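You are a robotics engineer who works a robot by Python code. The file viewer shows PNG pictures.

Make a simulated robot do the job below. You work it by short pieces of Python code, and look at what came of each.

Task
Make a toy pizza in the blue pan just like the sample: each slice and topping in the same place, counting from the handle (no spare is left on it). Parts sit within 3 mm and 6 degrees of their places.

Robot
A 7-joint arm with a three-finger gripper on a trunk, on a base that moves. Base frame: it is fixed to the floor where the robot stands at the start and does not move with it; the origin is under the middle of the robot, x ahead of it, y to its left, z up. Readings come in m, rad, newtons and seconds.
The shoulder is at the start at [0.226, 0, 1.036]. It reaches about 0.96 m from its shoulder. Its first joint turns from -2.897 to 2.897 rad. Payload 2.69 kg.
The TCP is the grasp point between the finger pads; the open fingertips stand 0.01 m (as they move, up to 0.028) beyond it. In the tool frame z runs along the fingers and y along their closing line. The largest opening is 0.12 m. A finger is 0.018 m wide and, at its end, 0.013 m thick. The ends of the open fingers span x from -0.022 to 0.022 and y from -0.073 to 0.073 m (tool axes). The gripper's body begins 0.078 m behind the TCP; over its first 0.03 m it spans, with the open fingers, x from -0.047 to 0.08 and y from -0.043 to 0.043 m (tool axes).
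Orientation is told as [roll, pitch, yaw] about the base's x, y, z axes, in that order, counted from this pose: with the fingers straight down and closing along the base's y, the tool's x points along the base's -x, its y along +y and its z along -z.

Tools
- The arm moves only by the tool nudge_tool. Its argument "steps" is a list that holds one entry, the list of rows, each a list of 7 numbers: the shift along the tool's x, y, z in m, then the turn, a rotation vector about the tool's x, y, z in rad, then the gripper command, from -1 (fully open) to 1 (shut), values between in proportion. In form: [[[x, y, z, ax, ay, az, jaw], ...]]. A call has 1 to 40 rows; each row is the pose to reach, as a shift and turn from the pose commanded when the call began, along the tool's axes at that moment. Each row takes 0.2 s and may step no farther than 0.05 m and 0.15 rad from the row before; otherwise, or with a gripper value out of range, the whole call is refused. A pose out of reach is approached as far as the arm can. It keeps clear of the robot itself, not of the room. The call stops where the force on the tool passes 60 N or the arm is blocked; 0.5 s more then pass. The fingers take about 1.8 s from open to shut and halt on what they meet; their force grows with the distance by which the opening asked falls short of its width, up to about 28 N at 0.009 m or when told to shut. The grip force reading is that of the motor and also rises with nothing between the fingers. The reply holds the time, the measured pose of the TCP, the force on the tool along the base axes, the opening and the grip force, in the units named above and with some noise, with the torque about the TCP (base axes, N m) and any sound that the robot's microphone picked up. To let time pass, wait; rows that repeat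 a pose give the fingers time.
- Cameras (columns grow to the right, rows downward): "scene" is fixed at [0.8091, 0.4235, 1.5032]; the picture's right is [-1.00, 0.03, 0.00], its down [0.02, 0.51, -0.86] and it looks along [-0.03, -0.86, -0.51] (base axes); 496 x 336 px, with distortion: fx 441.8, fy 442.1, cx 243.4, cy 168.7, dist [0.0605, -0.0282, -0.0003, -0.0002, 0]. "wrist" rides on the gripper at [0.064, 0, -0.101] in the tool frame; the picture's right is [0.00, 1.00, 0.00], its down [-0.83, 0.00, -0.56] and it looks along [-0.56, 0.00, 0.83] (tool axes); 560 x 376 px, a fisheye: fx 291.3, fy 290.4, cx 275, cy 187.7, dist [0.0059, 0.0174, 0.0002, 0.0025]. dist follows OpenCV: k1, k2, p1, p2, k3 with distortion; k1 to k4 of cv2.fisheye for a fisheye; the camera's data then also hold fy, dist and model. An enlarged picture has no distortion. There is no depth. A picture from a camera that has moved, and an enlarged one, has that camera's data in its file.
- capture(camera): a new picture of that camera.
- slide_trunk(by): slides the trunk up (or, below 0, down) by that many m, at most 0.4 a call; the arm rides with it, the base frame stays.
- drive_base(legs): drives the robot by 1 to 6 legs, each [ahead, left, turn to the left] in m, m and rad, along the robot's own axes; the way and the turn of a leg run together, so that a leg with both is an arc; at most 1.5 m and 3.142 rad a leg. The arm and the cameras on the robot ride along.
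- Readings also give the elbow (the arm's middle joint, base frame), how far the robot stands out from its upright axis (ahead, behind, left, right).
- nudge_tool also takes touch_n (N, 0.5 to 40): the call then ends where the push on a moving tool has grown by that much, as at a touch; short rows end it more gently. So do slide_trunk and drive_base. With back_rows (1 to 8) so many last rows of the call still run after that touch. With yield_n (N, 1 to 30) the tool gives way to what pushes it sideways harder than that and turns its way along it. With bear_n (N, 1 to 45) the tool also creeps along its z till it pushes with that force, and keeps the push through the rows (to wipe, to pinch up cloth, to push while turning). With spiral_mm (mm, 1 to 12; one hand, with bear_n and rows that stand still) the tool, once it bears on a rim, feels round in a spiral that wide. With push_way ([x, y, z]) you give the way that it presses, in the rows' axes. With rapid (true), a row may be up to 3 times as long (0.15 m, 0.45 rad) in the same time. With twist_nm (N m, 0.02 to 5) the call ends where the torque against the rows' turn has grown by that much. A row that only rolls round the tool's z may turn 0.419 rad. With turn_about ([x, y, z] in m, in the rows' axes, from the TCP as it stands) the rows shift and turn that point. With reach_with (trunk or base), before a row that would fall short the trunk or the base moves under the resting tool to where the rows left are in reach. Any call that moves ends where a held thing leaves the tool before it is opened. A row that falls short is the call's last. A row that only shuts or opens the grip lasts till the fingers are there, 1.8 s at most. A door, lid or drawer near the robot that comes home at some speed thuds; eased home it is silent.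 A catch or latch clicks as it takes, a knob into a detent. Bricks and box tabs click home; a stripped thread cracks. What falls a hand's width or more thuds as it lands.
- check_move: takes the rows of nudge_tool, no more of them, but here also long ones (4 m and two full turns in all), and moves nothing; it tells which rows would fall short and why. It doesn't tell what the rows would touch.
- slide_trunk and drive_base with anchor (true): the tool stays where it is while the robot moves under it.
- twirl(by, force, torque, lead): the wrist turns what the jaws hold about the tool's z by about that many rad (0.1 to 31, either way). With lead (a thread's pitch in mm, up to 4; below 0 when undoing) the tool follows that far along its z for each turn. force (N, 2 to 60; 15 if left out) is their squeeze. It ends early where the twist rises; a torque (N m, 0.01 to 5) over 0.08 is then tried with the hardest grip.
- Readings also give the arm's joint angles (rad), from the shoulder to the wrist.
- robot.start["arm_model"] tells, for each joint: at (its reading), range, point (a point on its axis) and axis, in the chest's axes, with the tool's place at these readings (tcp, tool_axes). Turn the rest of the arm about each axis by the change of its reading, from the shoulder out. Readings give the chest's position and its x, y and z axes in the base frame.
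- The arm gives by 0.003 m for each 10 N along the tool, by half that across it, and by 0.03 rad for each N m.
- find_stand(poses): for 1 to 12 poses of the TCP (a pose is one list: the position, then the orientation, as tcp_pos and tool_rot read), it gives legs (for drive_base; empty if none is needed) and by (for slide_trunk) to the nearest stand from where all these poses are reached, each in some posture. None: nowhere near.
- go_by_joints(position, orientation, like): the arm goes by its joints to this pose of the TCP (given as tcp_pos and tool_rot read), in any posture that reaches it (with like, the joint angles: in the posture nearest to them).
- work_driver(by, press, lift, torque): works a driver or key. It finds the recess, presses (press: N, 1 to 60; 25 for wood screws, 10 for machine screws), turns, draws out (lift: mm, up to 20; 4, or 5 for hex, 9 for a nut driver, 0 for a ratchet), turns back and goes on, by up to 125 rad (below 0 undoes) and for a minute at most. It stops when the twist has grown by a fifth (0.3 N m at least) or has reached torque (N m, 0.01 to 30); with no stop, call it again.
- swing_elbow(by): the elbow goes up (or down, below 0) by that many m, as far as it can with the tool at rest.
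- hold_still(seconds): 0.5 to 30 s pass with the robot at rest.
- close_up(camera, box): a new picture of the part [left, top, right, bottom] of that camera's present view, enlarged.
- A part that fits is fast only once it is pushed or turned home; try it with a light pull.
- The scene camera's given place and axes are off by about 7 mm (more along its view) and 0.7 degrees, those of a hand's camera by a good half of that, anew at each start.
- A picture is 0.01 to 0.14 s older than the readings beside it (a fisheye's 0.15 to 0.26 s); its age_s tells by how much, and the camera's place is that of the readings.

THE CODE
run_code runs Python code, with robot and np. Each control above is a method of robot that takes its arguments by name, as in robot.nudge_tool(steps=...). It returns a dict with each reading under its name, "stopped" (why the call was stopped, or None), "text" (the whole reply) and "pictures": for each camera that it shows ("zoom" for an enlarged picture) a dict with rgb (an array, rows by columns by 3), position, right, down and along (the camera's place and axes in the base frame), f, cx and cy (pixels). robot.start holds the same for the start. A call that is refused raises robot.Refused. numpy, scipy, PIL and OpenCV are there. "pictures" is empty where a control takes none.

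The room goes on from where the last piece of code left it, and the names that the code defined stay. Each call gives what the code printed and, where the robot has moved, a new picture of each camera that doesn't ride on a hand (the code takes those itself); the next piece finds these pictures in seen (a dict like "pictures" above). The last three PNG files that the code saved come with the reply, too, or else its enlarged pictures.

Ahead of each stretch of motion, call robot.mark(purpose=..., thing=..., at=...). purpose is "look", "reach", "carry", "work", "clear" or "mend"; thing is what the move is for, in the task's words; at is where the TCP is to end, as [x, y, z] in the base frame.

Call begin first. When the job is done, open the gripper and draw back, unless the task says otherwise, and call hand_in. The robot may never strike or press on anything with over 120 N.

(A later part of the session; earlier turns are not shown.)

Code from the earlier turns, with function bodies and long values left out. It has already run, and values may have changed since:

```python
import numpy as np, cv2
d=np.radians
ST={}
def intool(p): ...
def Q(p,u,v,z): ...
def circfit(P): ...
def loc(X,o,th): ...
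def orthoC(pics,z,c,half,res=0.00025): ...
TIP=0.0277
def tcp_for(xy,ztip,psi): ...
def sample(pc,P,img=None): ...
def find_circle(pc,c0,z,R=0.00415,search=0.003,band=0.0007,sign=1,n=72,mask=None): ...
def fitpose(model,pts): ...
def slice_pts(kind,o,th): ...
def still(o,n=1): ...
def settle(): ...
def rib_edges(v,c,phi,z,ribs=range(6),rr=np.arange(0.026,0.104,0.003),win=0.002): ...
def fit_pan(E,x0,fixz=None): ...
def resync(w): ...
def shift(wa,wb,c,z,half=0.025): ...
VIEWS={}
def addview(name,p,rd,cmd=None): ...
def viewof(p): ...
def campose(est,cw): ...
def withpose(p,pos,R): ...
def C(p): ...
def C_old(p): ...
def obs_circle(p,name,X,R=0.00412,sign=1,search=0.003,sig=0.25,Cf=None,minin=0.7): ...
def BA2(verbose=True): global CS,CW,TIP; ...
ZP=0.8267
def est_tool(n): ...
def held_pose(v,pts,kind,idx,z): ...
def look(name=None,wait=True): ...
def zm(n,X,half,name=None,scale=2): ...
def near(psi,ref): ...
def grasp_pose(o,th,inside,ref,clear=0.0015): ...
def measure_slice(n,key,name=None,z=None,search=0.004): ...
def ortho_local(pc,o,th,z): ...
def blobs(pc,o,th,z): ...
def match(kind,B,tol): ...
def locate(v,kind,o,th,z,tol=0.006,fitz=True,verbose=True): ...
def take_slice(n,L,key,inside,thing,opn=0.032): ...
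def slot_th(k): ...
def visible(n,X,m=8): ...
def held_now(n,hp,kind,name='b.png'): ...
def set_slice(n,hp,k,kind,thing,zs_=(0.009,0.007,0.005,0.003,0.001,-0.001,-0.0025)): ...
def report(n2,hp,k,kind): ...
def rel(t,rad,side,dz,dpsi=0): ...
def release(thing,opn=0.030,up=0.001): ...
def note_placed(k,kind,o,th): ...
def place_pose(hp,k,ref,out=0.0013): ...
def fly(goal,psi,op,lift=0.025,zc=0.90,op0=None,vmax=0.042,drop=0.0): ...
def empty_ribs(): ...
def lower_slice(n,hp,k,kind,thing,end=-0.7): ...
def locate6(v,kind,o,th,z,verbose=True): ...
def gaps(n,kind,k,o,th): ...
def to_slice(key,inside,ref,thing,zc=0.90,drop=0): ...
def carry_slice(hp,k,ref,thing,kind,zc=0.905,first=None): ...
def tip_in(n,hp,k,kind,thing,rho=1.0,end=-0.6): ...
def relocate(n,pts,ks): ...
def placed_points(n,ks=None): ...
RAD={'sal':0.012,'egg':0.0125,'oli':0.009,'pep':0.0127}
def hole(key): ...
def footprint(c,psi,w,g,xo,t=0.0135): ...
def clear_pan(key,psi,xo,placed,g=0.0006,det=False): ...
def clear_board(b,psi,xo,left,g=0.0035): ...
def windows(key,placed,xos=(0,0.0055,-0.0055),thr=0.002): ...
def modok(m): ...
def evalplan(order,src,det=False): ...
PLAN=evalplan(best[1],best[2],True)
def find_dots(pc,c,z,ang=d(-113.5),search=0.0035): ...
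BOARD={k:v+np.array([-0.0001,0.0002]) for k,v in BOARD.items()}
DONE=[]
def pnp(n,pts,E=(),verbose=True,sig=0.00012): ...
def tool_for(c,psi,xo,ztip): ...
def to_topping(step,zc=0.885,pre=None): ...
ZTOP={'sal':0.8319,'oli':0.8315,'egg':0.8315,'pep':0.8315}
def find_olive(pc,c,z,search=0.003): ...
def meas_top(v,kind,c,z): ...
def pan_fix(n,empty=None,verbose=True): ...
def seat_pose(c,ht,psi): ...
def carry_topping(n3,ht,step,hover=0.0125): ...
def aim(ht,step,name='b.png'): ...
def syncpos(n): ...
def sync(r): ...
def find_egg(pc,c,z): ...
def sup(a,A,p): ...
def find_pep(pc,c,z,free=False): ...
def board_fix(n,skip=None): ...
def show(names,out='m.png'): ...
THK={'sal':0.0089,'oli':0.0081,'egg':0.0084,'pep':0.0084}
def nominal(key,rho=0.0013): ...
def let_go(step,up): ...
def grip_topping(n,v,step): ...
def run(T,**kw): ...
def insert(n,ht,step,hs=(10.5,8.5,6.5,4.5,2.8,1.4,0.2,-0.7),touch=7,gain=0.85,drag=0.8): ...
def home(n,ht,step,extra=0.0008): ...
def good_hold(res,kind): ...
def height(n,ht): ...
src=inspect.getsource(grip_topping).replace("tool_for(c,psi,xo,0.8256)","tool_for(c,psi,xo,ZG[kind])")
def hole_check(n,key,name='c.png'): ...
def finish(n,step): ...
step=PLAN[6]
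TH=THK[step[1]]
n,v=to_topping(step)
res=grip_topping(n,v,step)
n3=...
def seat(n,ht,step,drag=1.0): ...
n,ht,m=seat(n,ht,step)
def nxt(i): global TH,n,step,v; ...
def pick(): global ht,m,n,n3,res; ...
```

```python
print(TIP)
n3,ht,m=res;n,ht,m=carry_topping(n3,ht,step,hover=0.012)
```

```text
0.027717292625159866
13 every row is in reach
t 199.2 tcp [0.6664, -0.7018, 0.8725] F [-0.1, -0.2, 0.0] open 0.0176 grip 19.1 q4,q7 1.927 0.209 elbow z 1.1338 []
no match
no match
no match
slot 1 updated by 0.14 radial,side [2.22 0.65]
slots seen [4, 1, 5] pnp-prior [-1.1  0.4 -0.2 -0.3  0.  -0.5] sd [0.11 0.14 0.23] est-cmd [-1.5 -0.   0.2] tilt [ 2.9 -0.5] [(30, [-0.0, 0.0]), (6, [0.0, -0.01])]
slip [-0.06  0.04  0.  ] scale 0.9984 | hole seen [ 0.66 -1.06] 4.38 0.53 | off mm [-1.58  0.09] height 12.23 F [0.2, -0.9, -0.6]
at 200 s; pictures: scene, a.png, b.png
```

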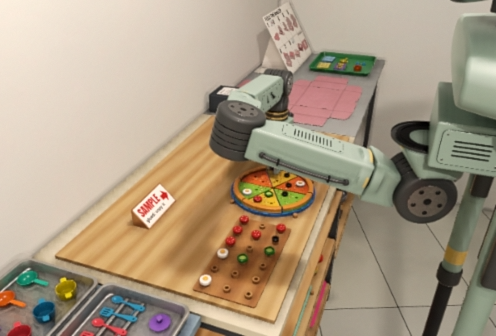

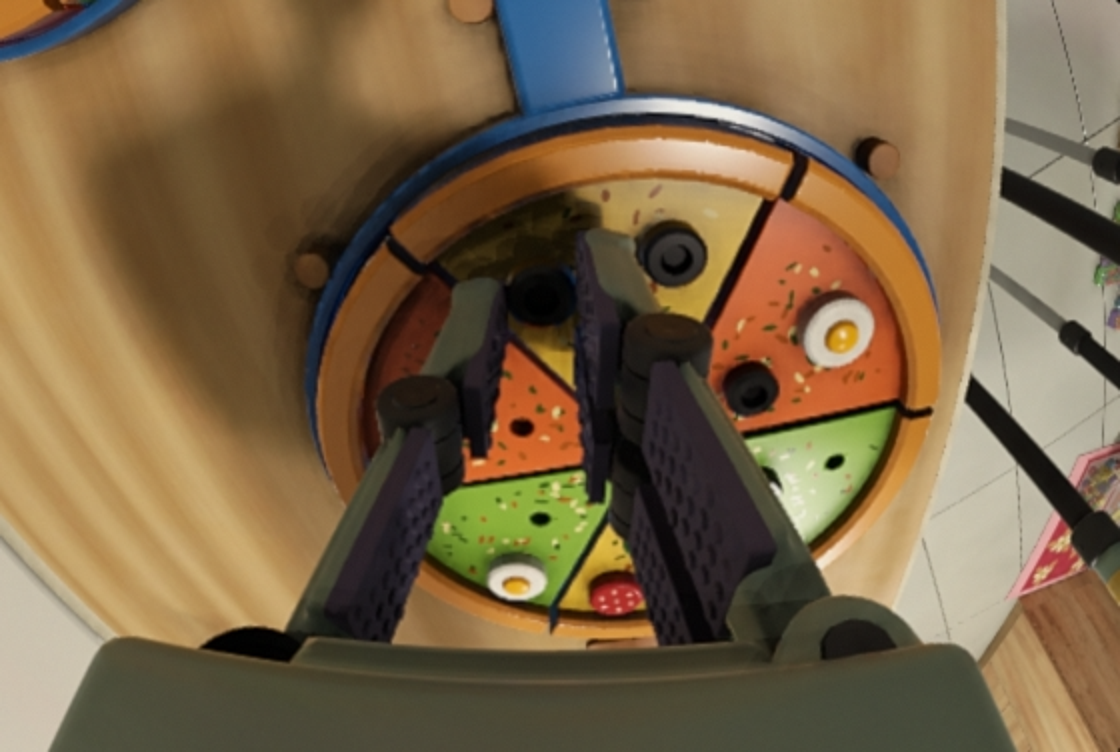

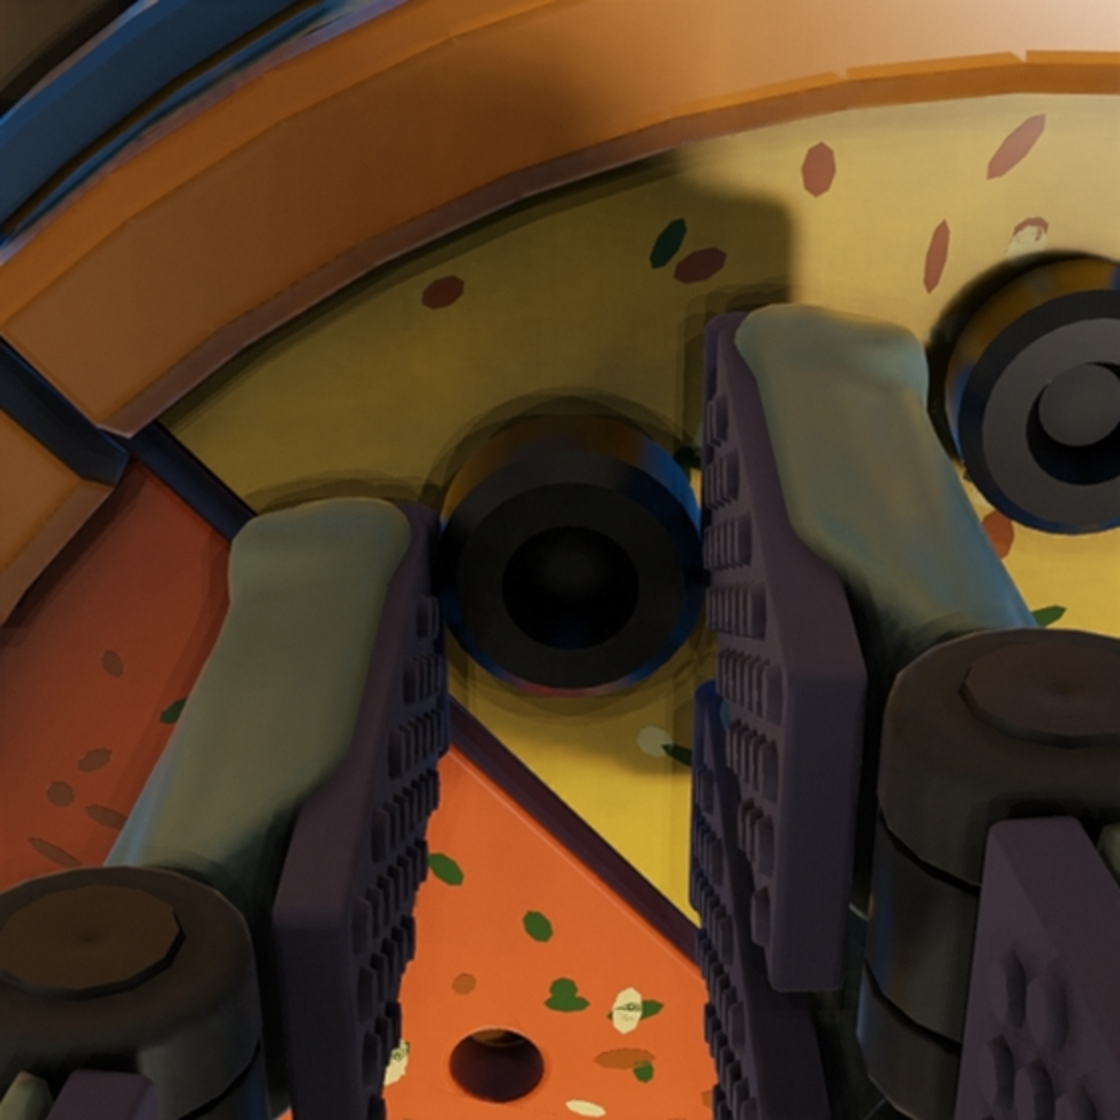

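```python
for k_ in [(5,0),(4,0),(2,1)]: hole_check(n,k_,'c.png')
c=hole((0,1));v_=zm(n,np.r_[c,ZP+0.0081],50,'b.png');m_=meas_top(v_,'oli',c,ZP+0.0081);print('olive (0,1)',(m_[0]-c)*1e3,m_[1])
```

```text
(5, 0) seen-model [0.06 0.17] r 4.15 inl 1.0
(4, 0) seen-model [-0.02  0.04] r 4.15 inl 1.0
(2, 1) seen-model [-0.21 -0.06] r 4.15 inl 1.0
olive (0,1) [0.34484838 0.36781219] 0.995565747873394
at 200 s; pictures: c.png, b.png
```

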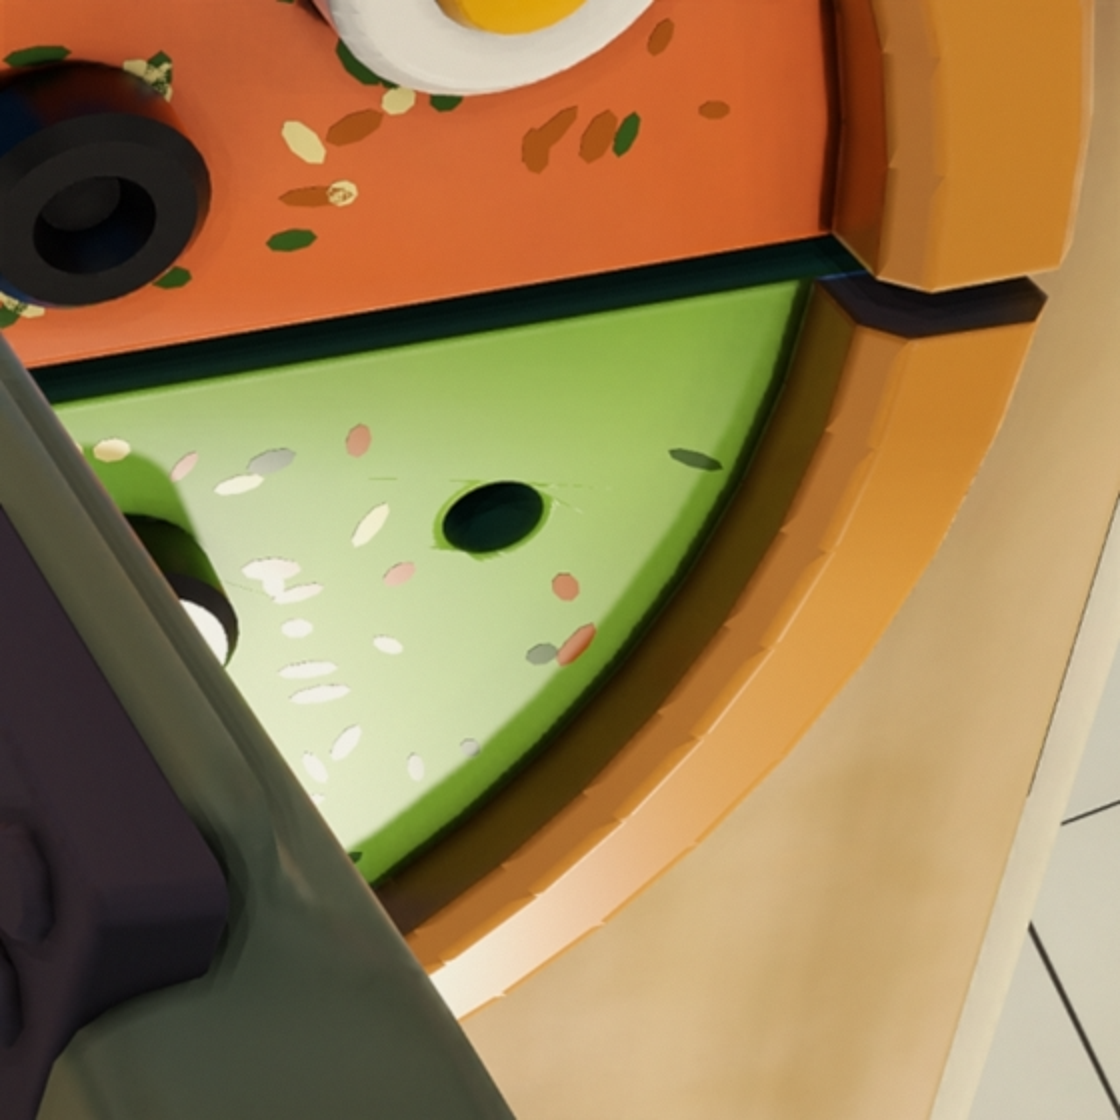

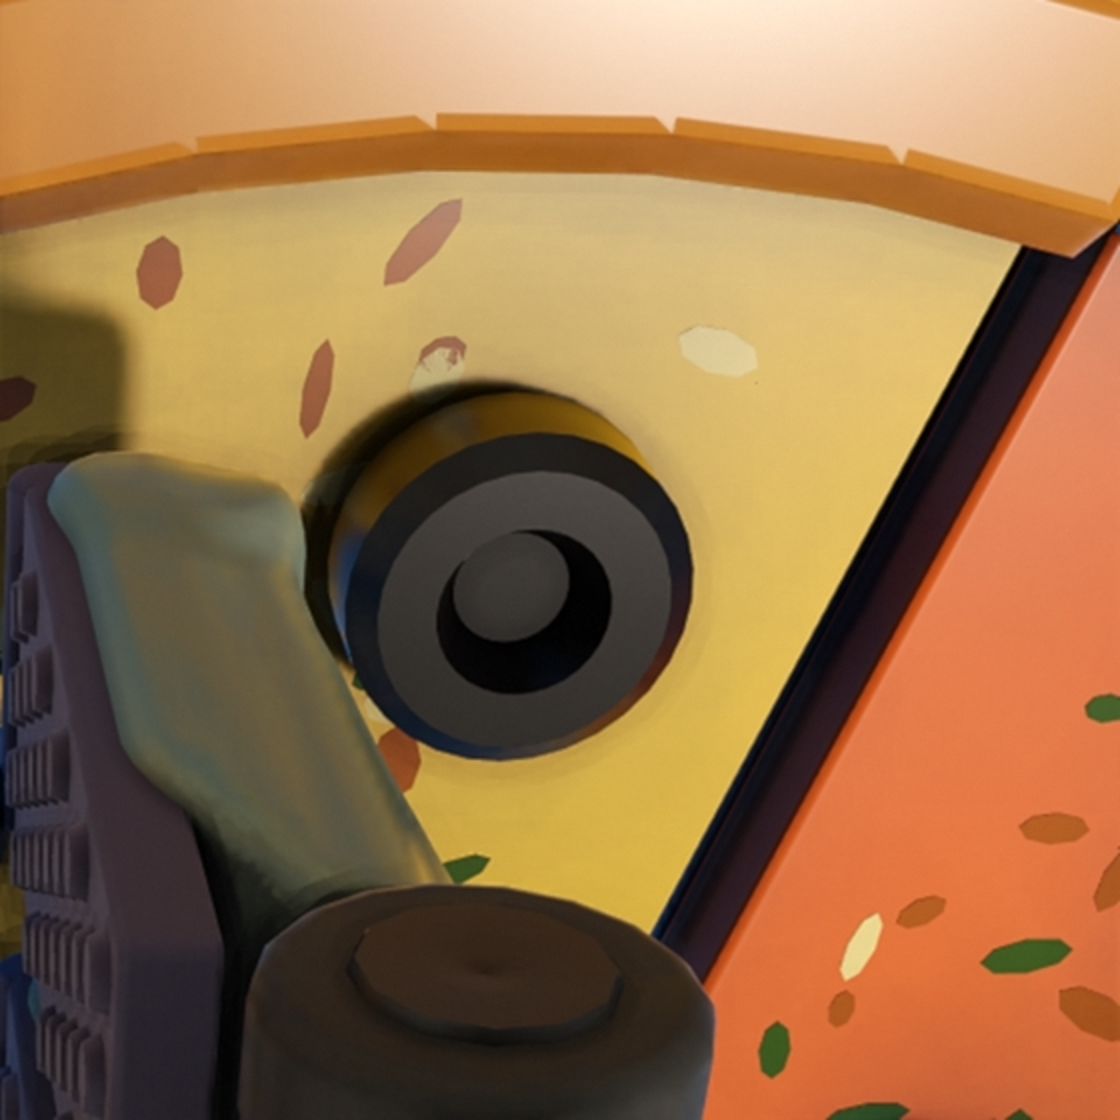

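```python
def halfsync(n): ST['p']=(ST['p']+VIEWS[n]['est'][:3])/2
src=src.replace("c=m[0];syncpos(n);","c=m[0];halfsync(n);");assert 'halfsync' in src
exec(src)
def seat(n,ht,step,drag=1.0,gain=0.65):
    ec=(VIEWS[n]['est'][2]-VIEWS[n]['cmd'][2])*1e3;f=float(np.clip(-1.2+0.5*ec,-1.7,-0.6))
    out=insert(n,ht,step,hs=(10.5,8.5,6.5,4.5,2.6,0.9,(0.9+f)/2-0.2,f),touch=8,drag=drag,gain=gain);print('stopped:',ST['stopped']);return out
print((nominal(step[0])-hole(step[0]))*1e3)
n,ht,m=seat(n,ht,step,drag=0.6)
```

```text
[-0.23942707  0.70953076]
t 201.7 tcp [0.6683, -0.7004, 0.8607] F [-0.2, 0.6, 4.1] open 0.0176 grip 18.9 q4,q7 1.932 0.208 elbow z 1.128 []
drag [-0.  0.]
no match
no match
no match
slots seen [4, 1, 5] pnp-prior [-1.5 -0.4 -0.3 -2.2  0.1 -0.2] sd [0.07 0.06 0.09] est-cmd [0.4 0.3 1. ] tilt [ 0.9 -0.7] [(26, [-0.01, 0.0]), (11, [0.0, -0.01]), (9, [0.02, 0.01])]
slip [ 0.01 -0.   -0.  ] scale 0.9983 | hole seen [0.98 0.34] 4.73 0.39 | off mm [-0.15  0.28] height -0.04 F [1.3, -0.7, 4.9]
stopped: None
at 202 s; pictures: scene, a.png, b.png
```

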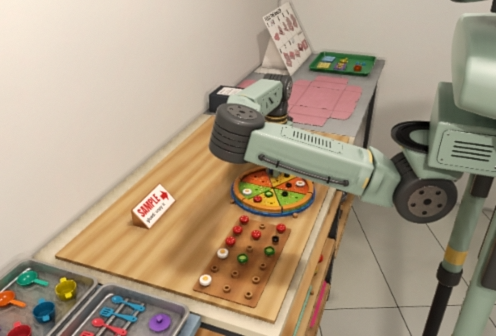

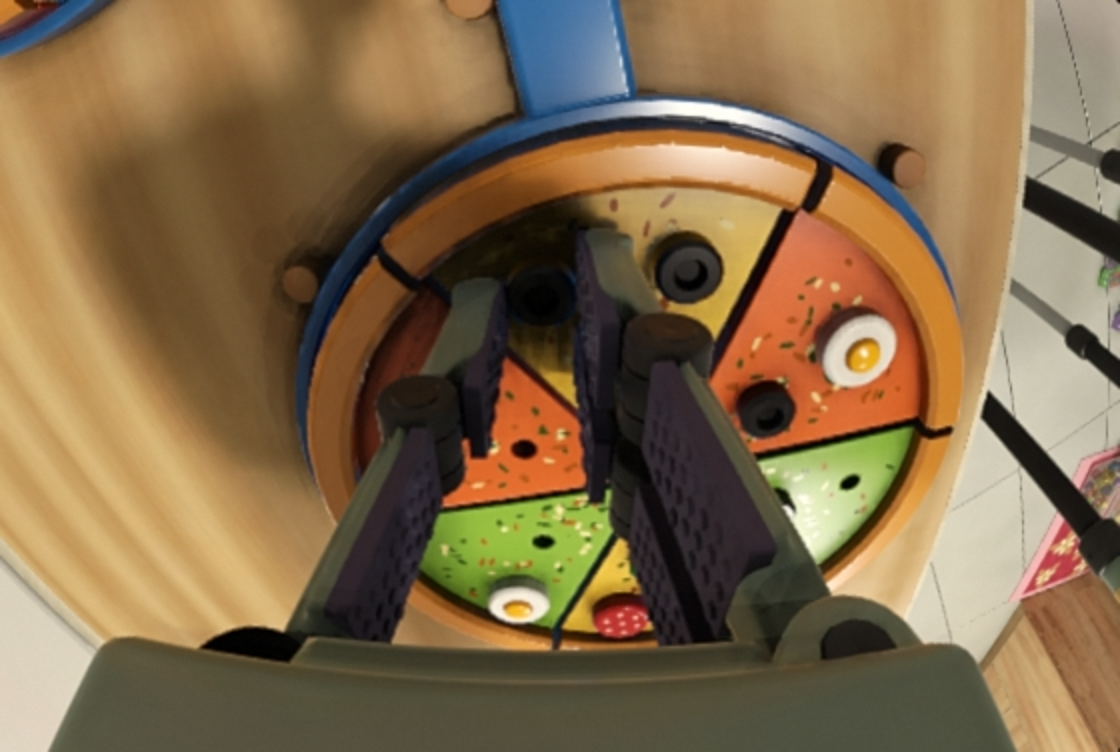

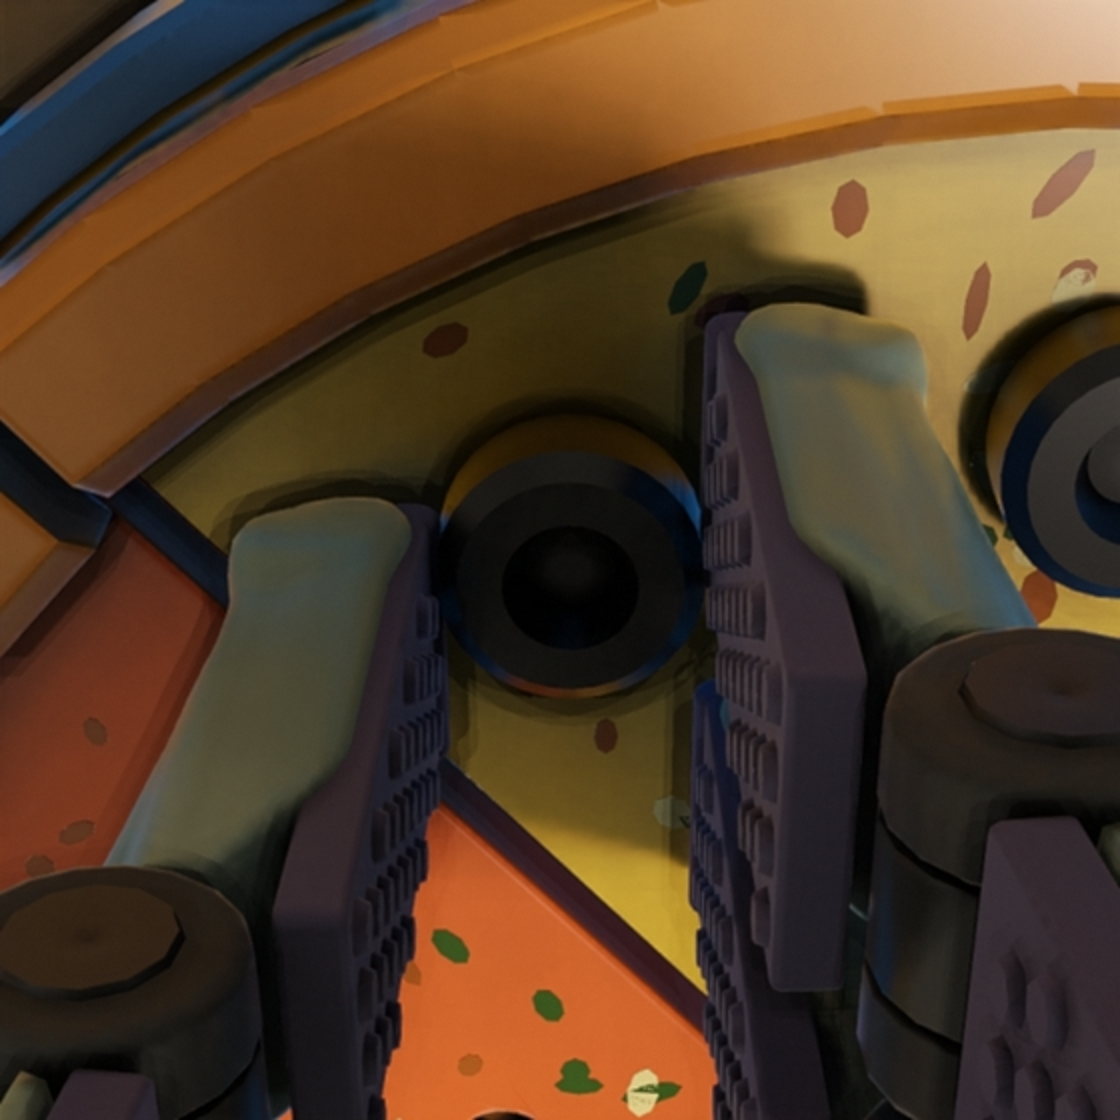

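```python
nxt(8)
```

```text
t 202.9 tcp [0.6682, -0.7003, 0.8606] F [-0.1, -0.7, -0.4] open 0.0209 grip 0.1 q4,q7 1.934 0.206 elbow z 1.128 []
((4, 0), 'sal', (2, 3), np.float64(53.9), np.float64(53.9), 0, np.float64(9.5), np.float64(4.8))
10 every row is in reach
t 205.3 tcp [0.8008, -0.4034, 0.8697] F [-0.2, 0.2, -0.6] open 0.0307 grip 0.1 q4,q7 2.22 0.829 elbow z 1.1095 []
pnp-prior [-0.  -0.1  0.5 -0.4 -0.3  1.5] sd [0.11 0.12 0.22] est-cmd [1.2 1.  0.5] tilt [ 1.  -0.9] [(1, [0.01, -0.03]), (1, [0.05, 0.01]), (1, [0.07, 0.03]), (1, [-0.1, -0.02]), (1, [0.05, 0.04]), (1, [-0.05, -0.03]), (1, [0.03, 0.06]), (1, [0.01, -0.02]), (1, [-0.06, -0.0])]
(array([ 0.80001327, -0.40400689]), np.float64(1.0022666035194396), np.float64(-1.9784108074626034)) [ 0.80000664 -0.40408302]
at 206 s; pictures: scene, a.png, b.png
```

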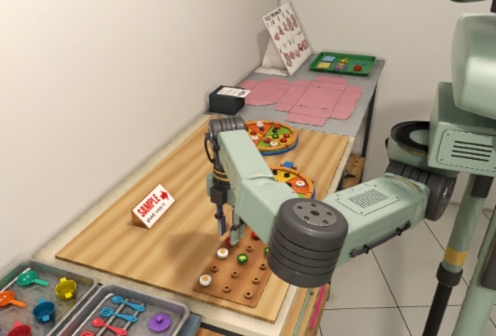

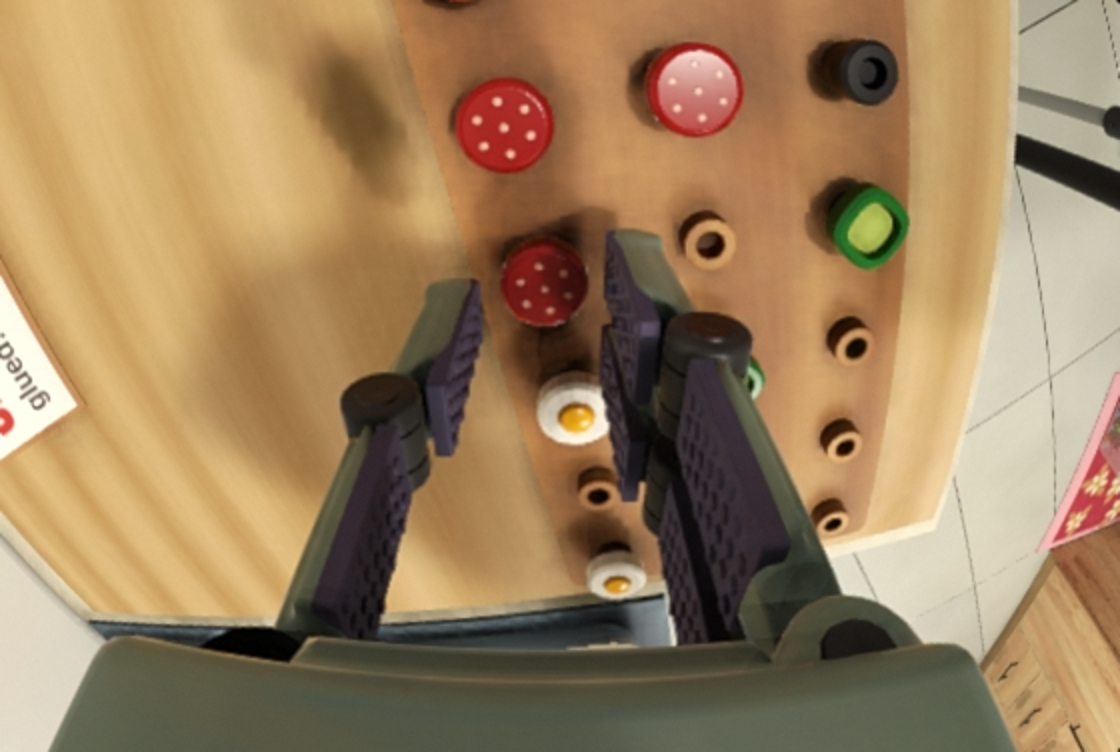

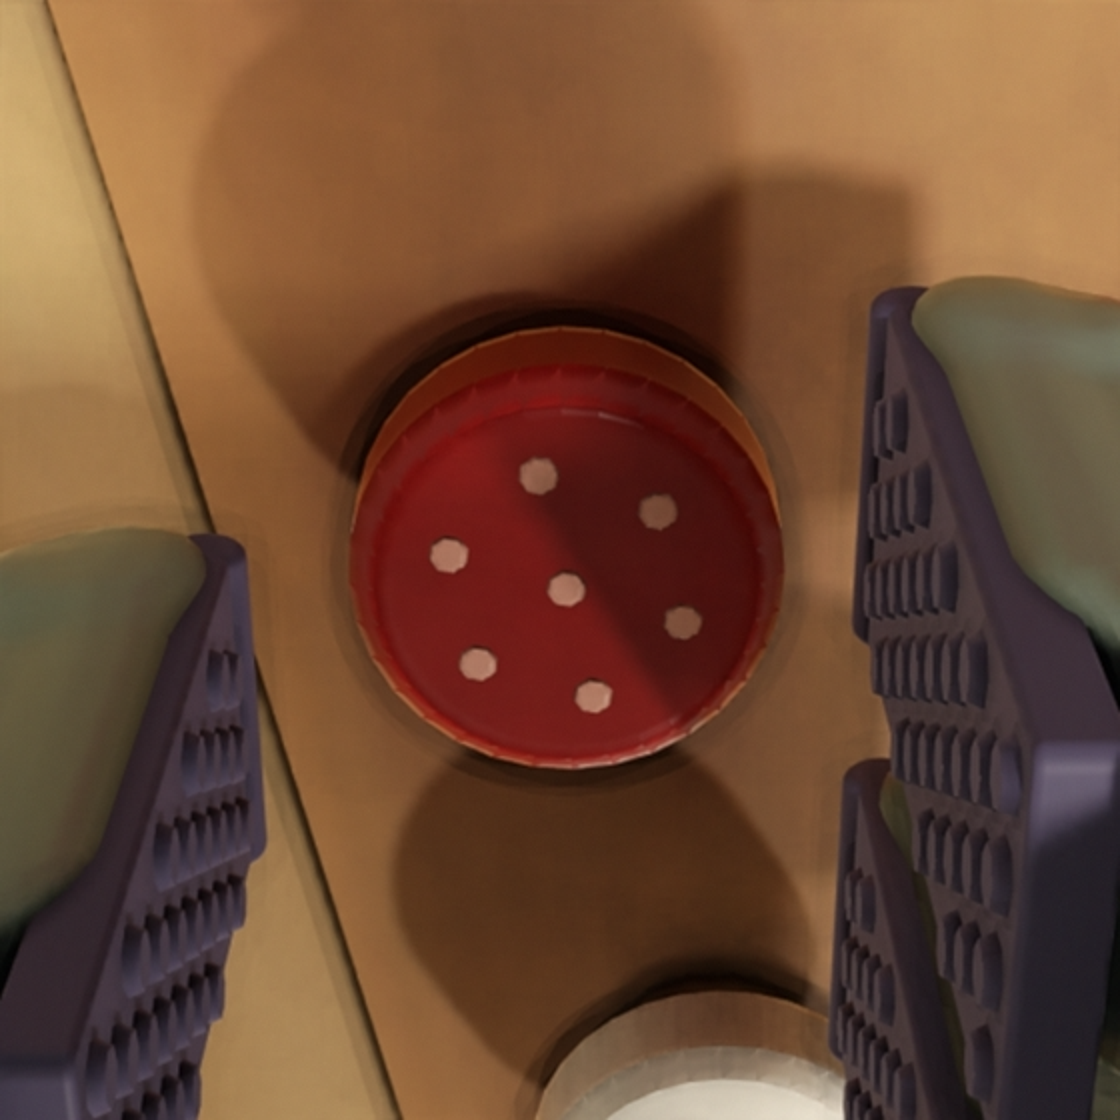

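```python
pick()
```

```text
seen [0.01 0.08] scale 1.0023 -113.4
t 207.1 tcp [0.7999, -0.4026, 0.8535] F [-0.3, -0.5, 0.9] open 0.0307 grip 0.1 q4,q7 2.231 0.817 elbow z 1.1047 []
t 208.3 tcp [0.8, -0.4028, 0.8534] F [0.0, 0.3, -0.3] open 0.0236 grip 16.4 q4,q7 2.231 0.817 elbow z 1.1047 ['mean force: [-0.2, -0.35, -0.09]']
pnp-prior [-0.2 -0.3 -0.  -0.1 -0.8  1.1] sd [0.11 0.13 0.22] est-cmd [ 0.3  0.4 -0.3] tilt [ 0.1 -0.8] [(1, [0.03, 0.01]), (1, [0.04, 0.04]), (1, [0.07, 0.01]), (1, [-0.2, -0.02]), (1, [0.04, -0.01]), (1, [-0.02, -0.02]), (1, [0.04, 0.02]), (1, [-0.01, -0.06])]
held mm [ 0.45  0.32 21.28] scale 1.0001 z by scale 0.02
hold ok
13 every row is in reach
t 211.3 tcp [0.7239, -0.6234, 0.8678] F [0.2, 0.4, 0.0] open 0.0236 grip 16.0 q4,q7 2.039 0.361 elbow z 1.133 []
no match
slots seen [4, 1, 2, 5] pnp-prior [-1.5 -0.  -0.1  0.9 -0.1 -2.1] sd [0.05 0.03 0.06] est-cmd [-0.6 -0.3 -0.5] tilt [1.1 0.2] [(6, [0.07, 0.02]), (14, [-0.0, -0.15]), (31, [-0.03, 0.04]), (27, [0.02, 0.0])]
slip [-0.03  0.02  0.  ] scale 1.0053 | hole seen [1.  1.1] 4.17 0.38 | off mm [-0.65 -0.26] height 11.49 F [-0.1, 0.0, 0.0]
at 212 s; pictures: scene, c.png, a.png, b.png
```

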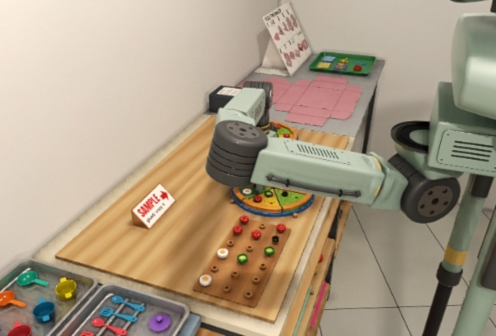

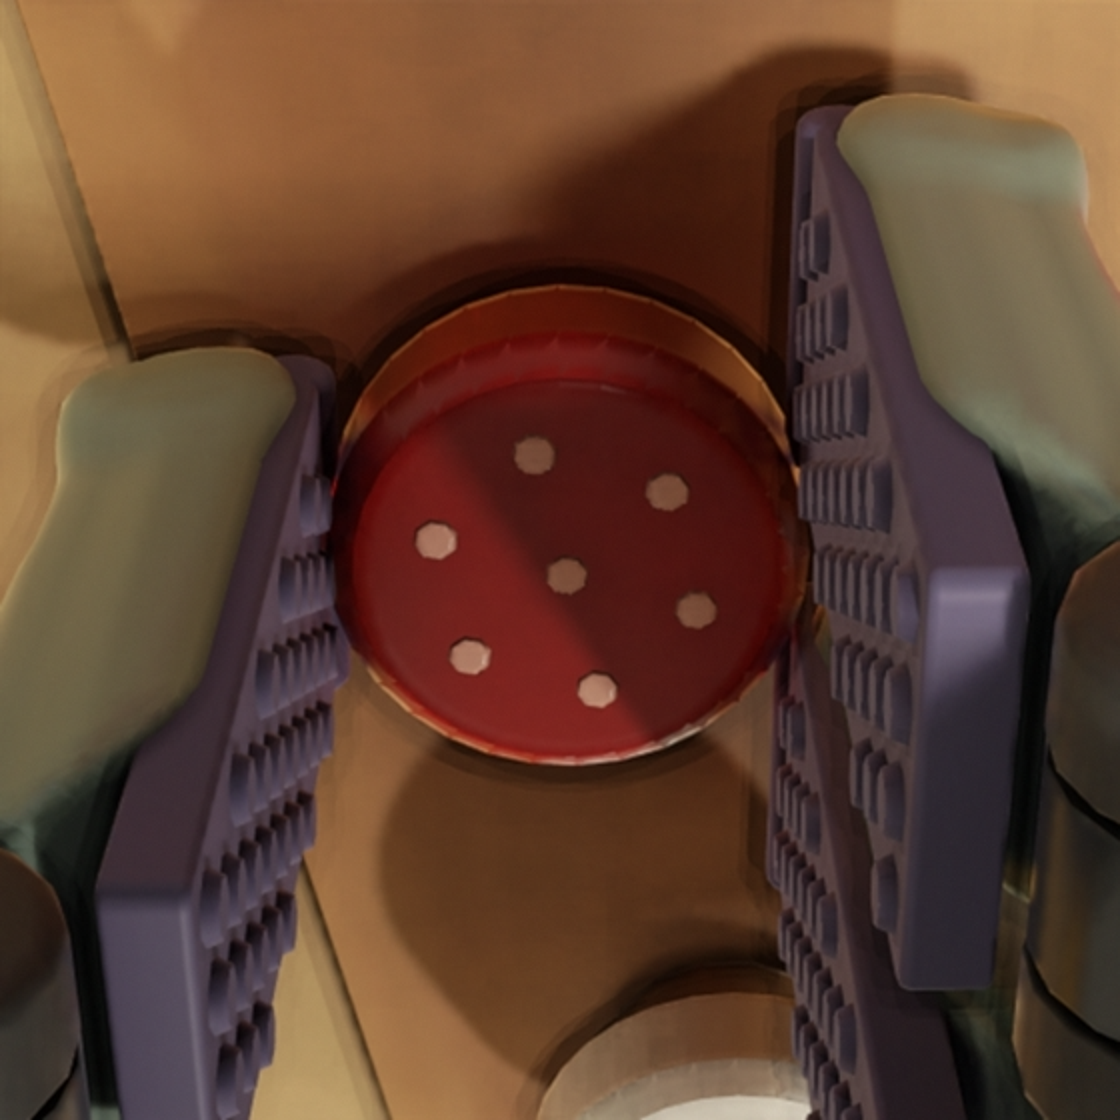

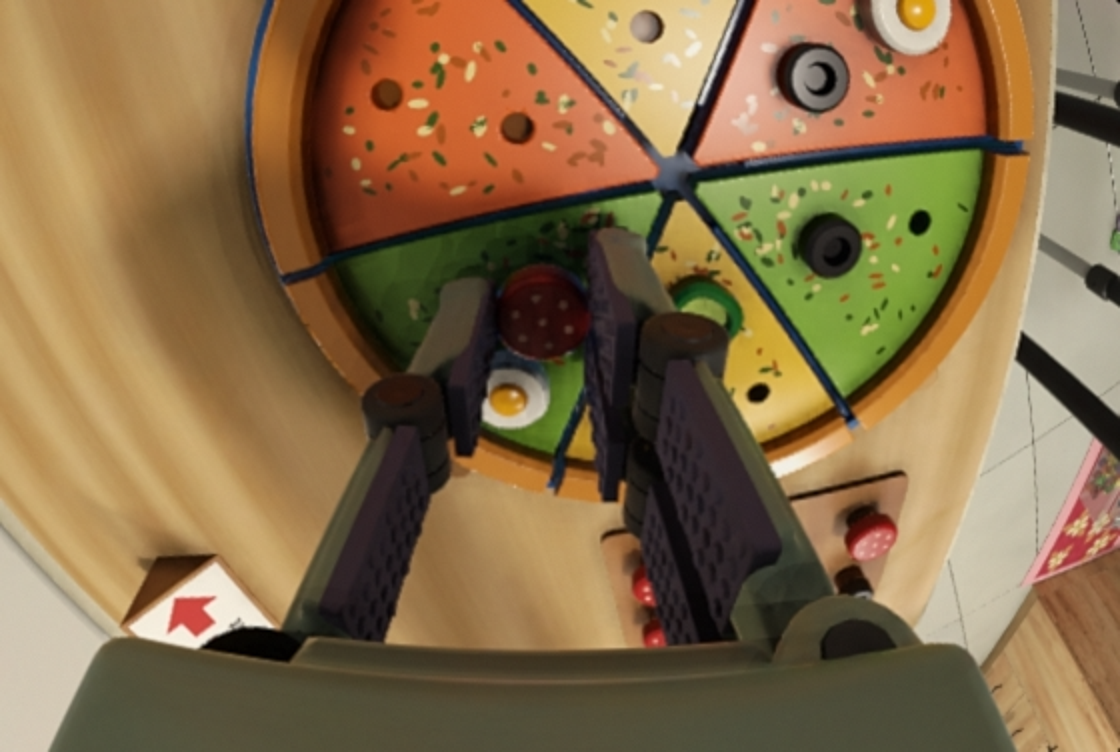

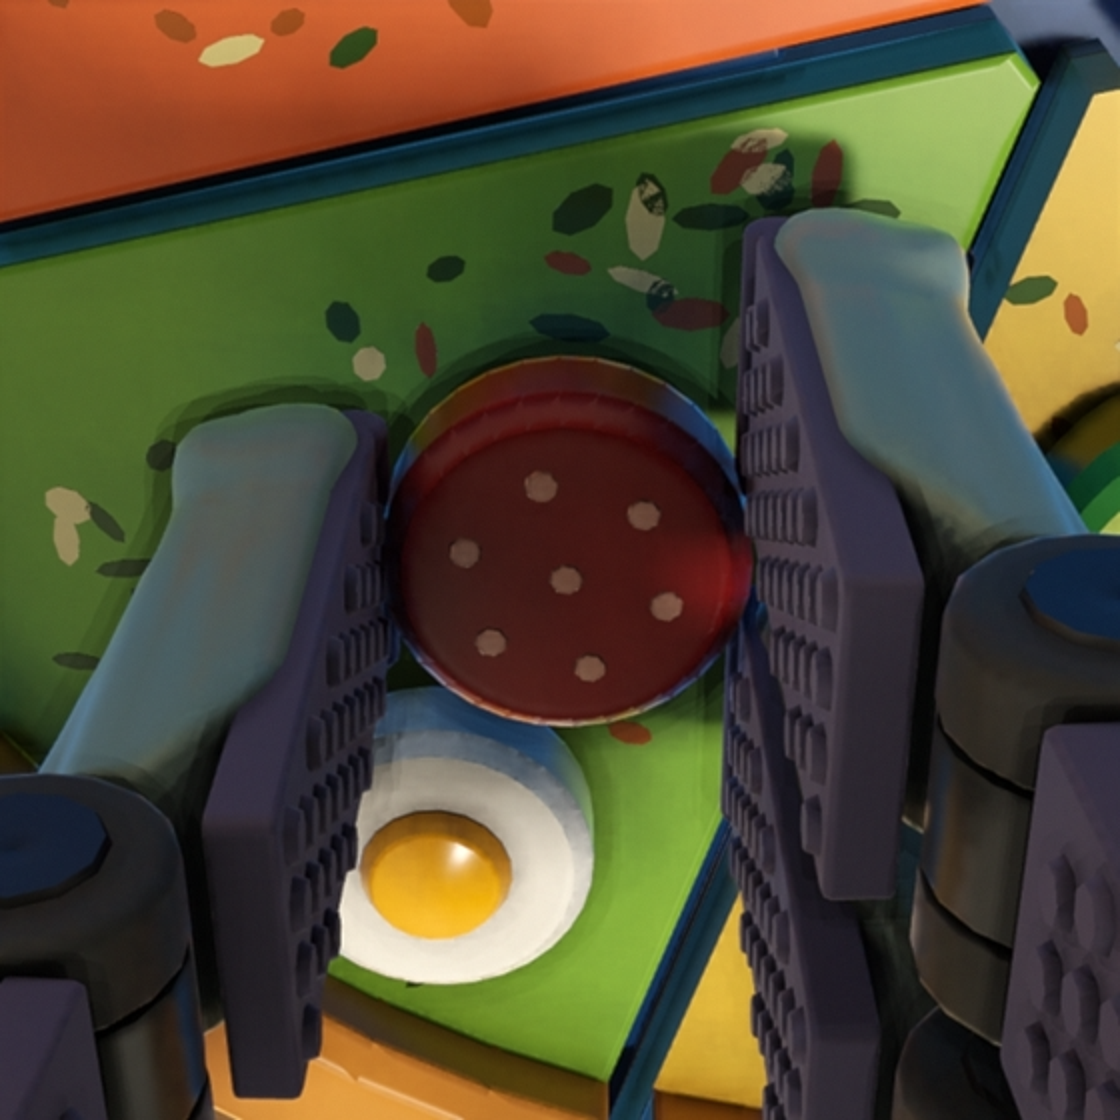

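```python
print((nominal(step[0])-hole(step[0]))*1e3)
n,ht,m=seat(n,ht,step,drag=0.8);print(np.degrees(m[2]))
```

```text
[0.82067317 0.14259223]
t 213.7 tcp [0.7248, -0.6245, 0.8567] F [-0.2, 0.6, 2.4] open 0.0236 grip 16.4 q4,q7 2.042 0.358 elbow z 1.127 []
drag [0. 0.]
no match
no match
slots seen [1, 2, 5] pnp-prior [-1.6  0.3  0.2  1.1  0.5 -2.5] sd [0.04 0.03 0.07] est-cmd [ 0.  -0.2  1. ] tilt [ 1.4 -0.1] [(14, [-0.01, -0.13]), (31, [-0.02, 0.04]), (25, [0.02, 0.01])]
slip [-0.01  0.    0.  ] scale 1.0049 | hole seen [-0.84 -0.66] 4.33 0.39 | off mm [-0.22 -0.28] height -0.48 F [-0.1, 0.0, 2.8]
stopped: None
-113.02178051427929
at 214 s; pictures: scene, a.png, b.png
```

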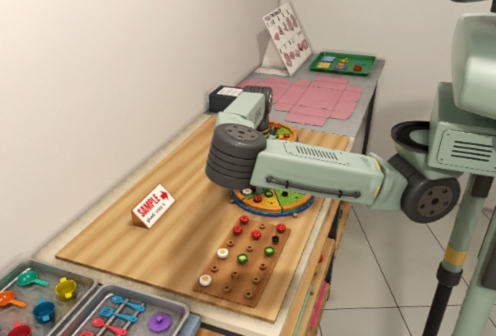

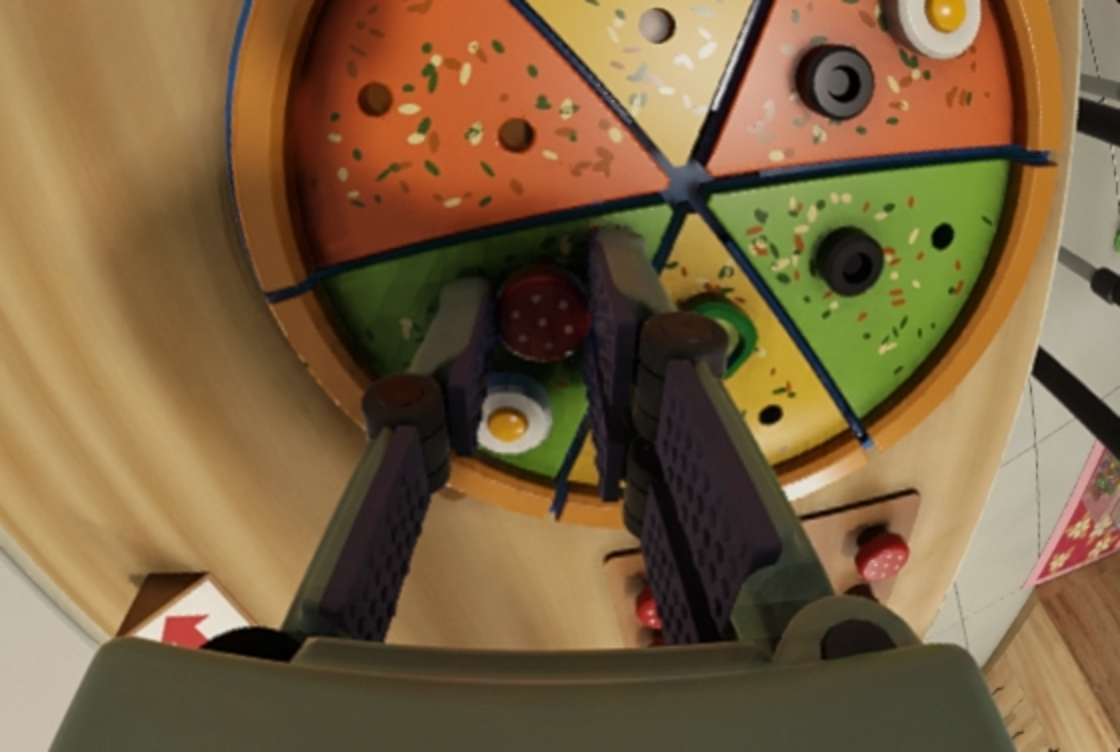

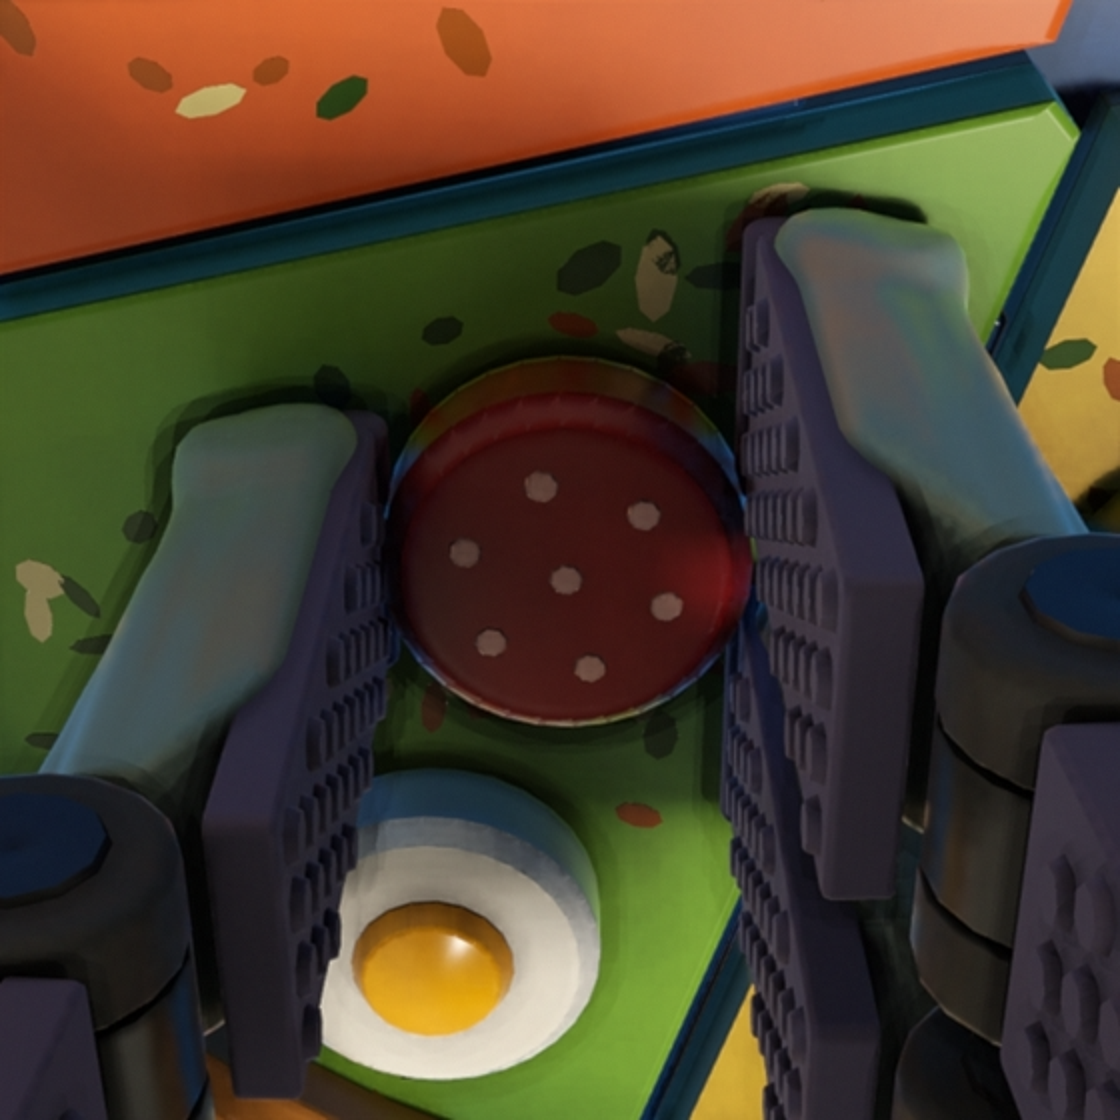

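```python
placed=list(DONE)+[step[0]];print(placed,RAD)
for xo in (-0.0055,0,0.0055):
    for p in np.arange(85,116,2.5):
        cl=np.array(clear_pan((3,2),d(p),xo,placed,det=True))*1e3
        k=np.argsort(cl)[:3];print(xo,p,[( (['crust']+placed)[i],round(cl[i],1)) for i in k]) if cl.min()>-1.5 else None
```

```text
[(0, 1), (3, 1), (4, 1), (3, 0), (2, 0), (1, 1), (1, 0), (0, 2), (4, 0)] {'sal': 0.012, 'egg': 0.0125, 'oli': 0.009, 'pep': 0.0127}
-0.0055 107.5 [((3, 0), np.float64(-1.4)), ((3, 1), np.float64(-1.0)), ('crust', np.float64(2.7))]
0 92.5 [('crust', np.float64(-1.0)), ((3, 1), np.float64(-0.6)), ((3, 0), np.float64(9.3))]
0 95.0 [((3, 1), np.float64(-0.1)), ('crust', np.float64(0.0)), ((3, 0), np.float64(8.3))]
0 97.5 [((3, 1), np.float64(0.6)), ('crust', np.float64(0.7)), ((3, 0), np.float64(7.3))]
0 100.0 [('crust', np.float64(0.5)), ((3, 1), np.float64(1.5)), ((3, 0), np.float64(6.4))]
0 102.5 [('crust', np.float64(-0.2)), ((3, 1), np.float64(2.3)), ((3, 0), np.float64(5.5))]
0 105.0 [('crust', np.float64(-0.9)), ((3, 1), np.float64(3.3)), ((3, 0), np.float64(4.6))]
at 214 s; pictures: none, as the robot has not moved
```

```python
nxt(9)
```

```text
t 214.9 tcp [0.7233, -0.6242, 0.8574] F [0.1, 0.5, -0.9] open 0.0274 grip 0.2 q4,q7 2.044 0.356 elbow z 1.127 []
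((3, 2), 'sal', (2, 5), np.float64(98.9), np.float64(98.9), 0, np.float64(17.0), np.float64(1.0))
8 every row is in reach
t 217.1 tcp [0.7643, -0.487, 0.8689] F [0.6, 0.1, -0.1] open 0.0309 grip 0.2 q4,q7 2.227 -0.178 elbow z 1.1499 []
pnp-prior [-0.3 -0.1  0.9 -0.2 -0.5  1.7] sd [0.2  0.28 0.37] est-cmd [-0.   0.2 -0. ] tilt [-1.1 -2.3] [(1, [0.14, 0.13]), (1, [-0.04, -0.11]), (1, [0.04, 0.13]), (1, [-0.03, -0.07]), (1, [-0.07, -0.04])]
(array([ 0.76406346, -0.48660316]), np.float64(1.0024184698518124), np.float64(-1.9812564496862541)) [ 0.76411923 -0.48661843]
at 218 s; pictures: scene, a.png, b.png
```

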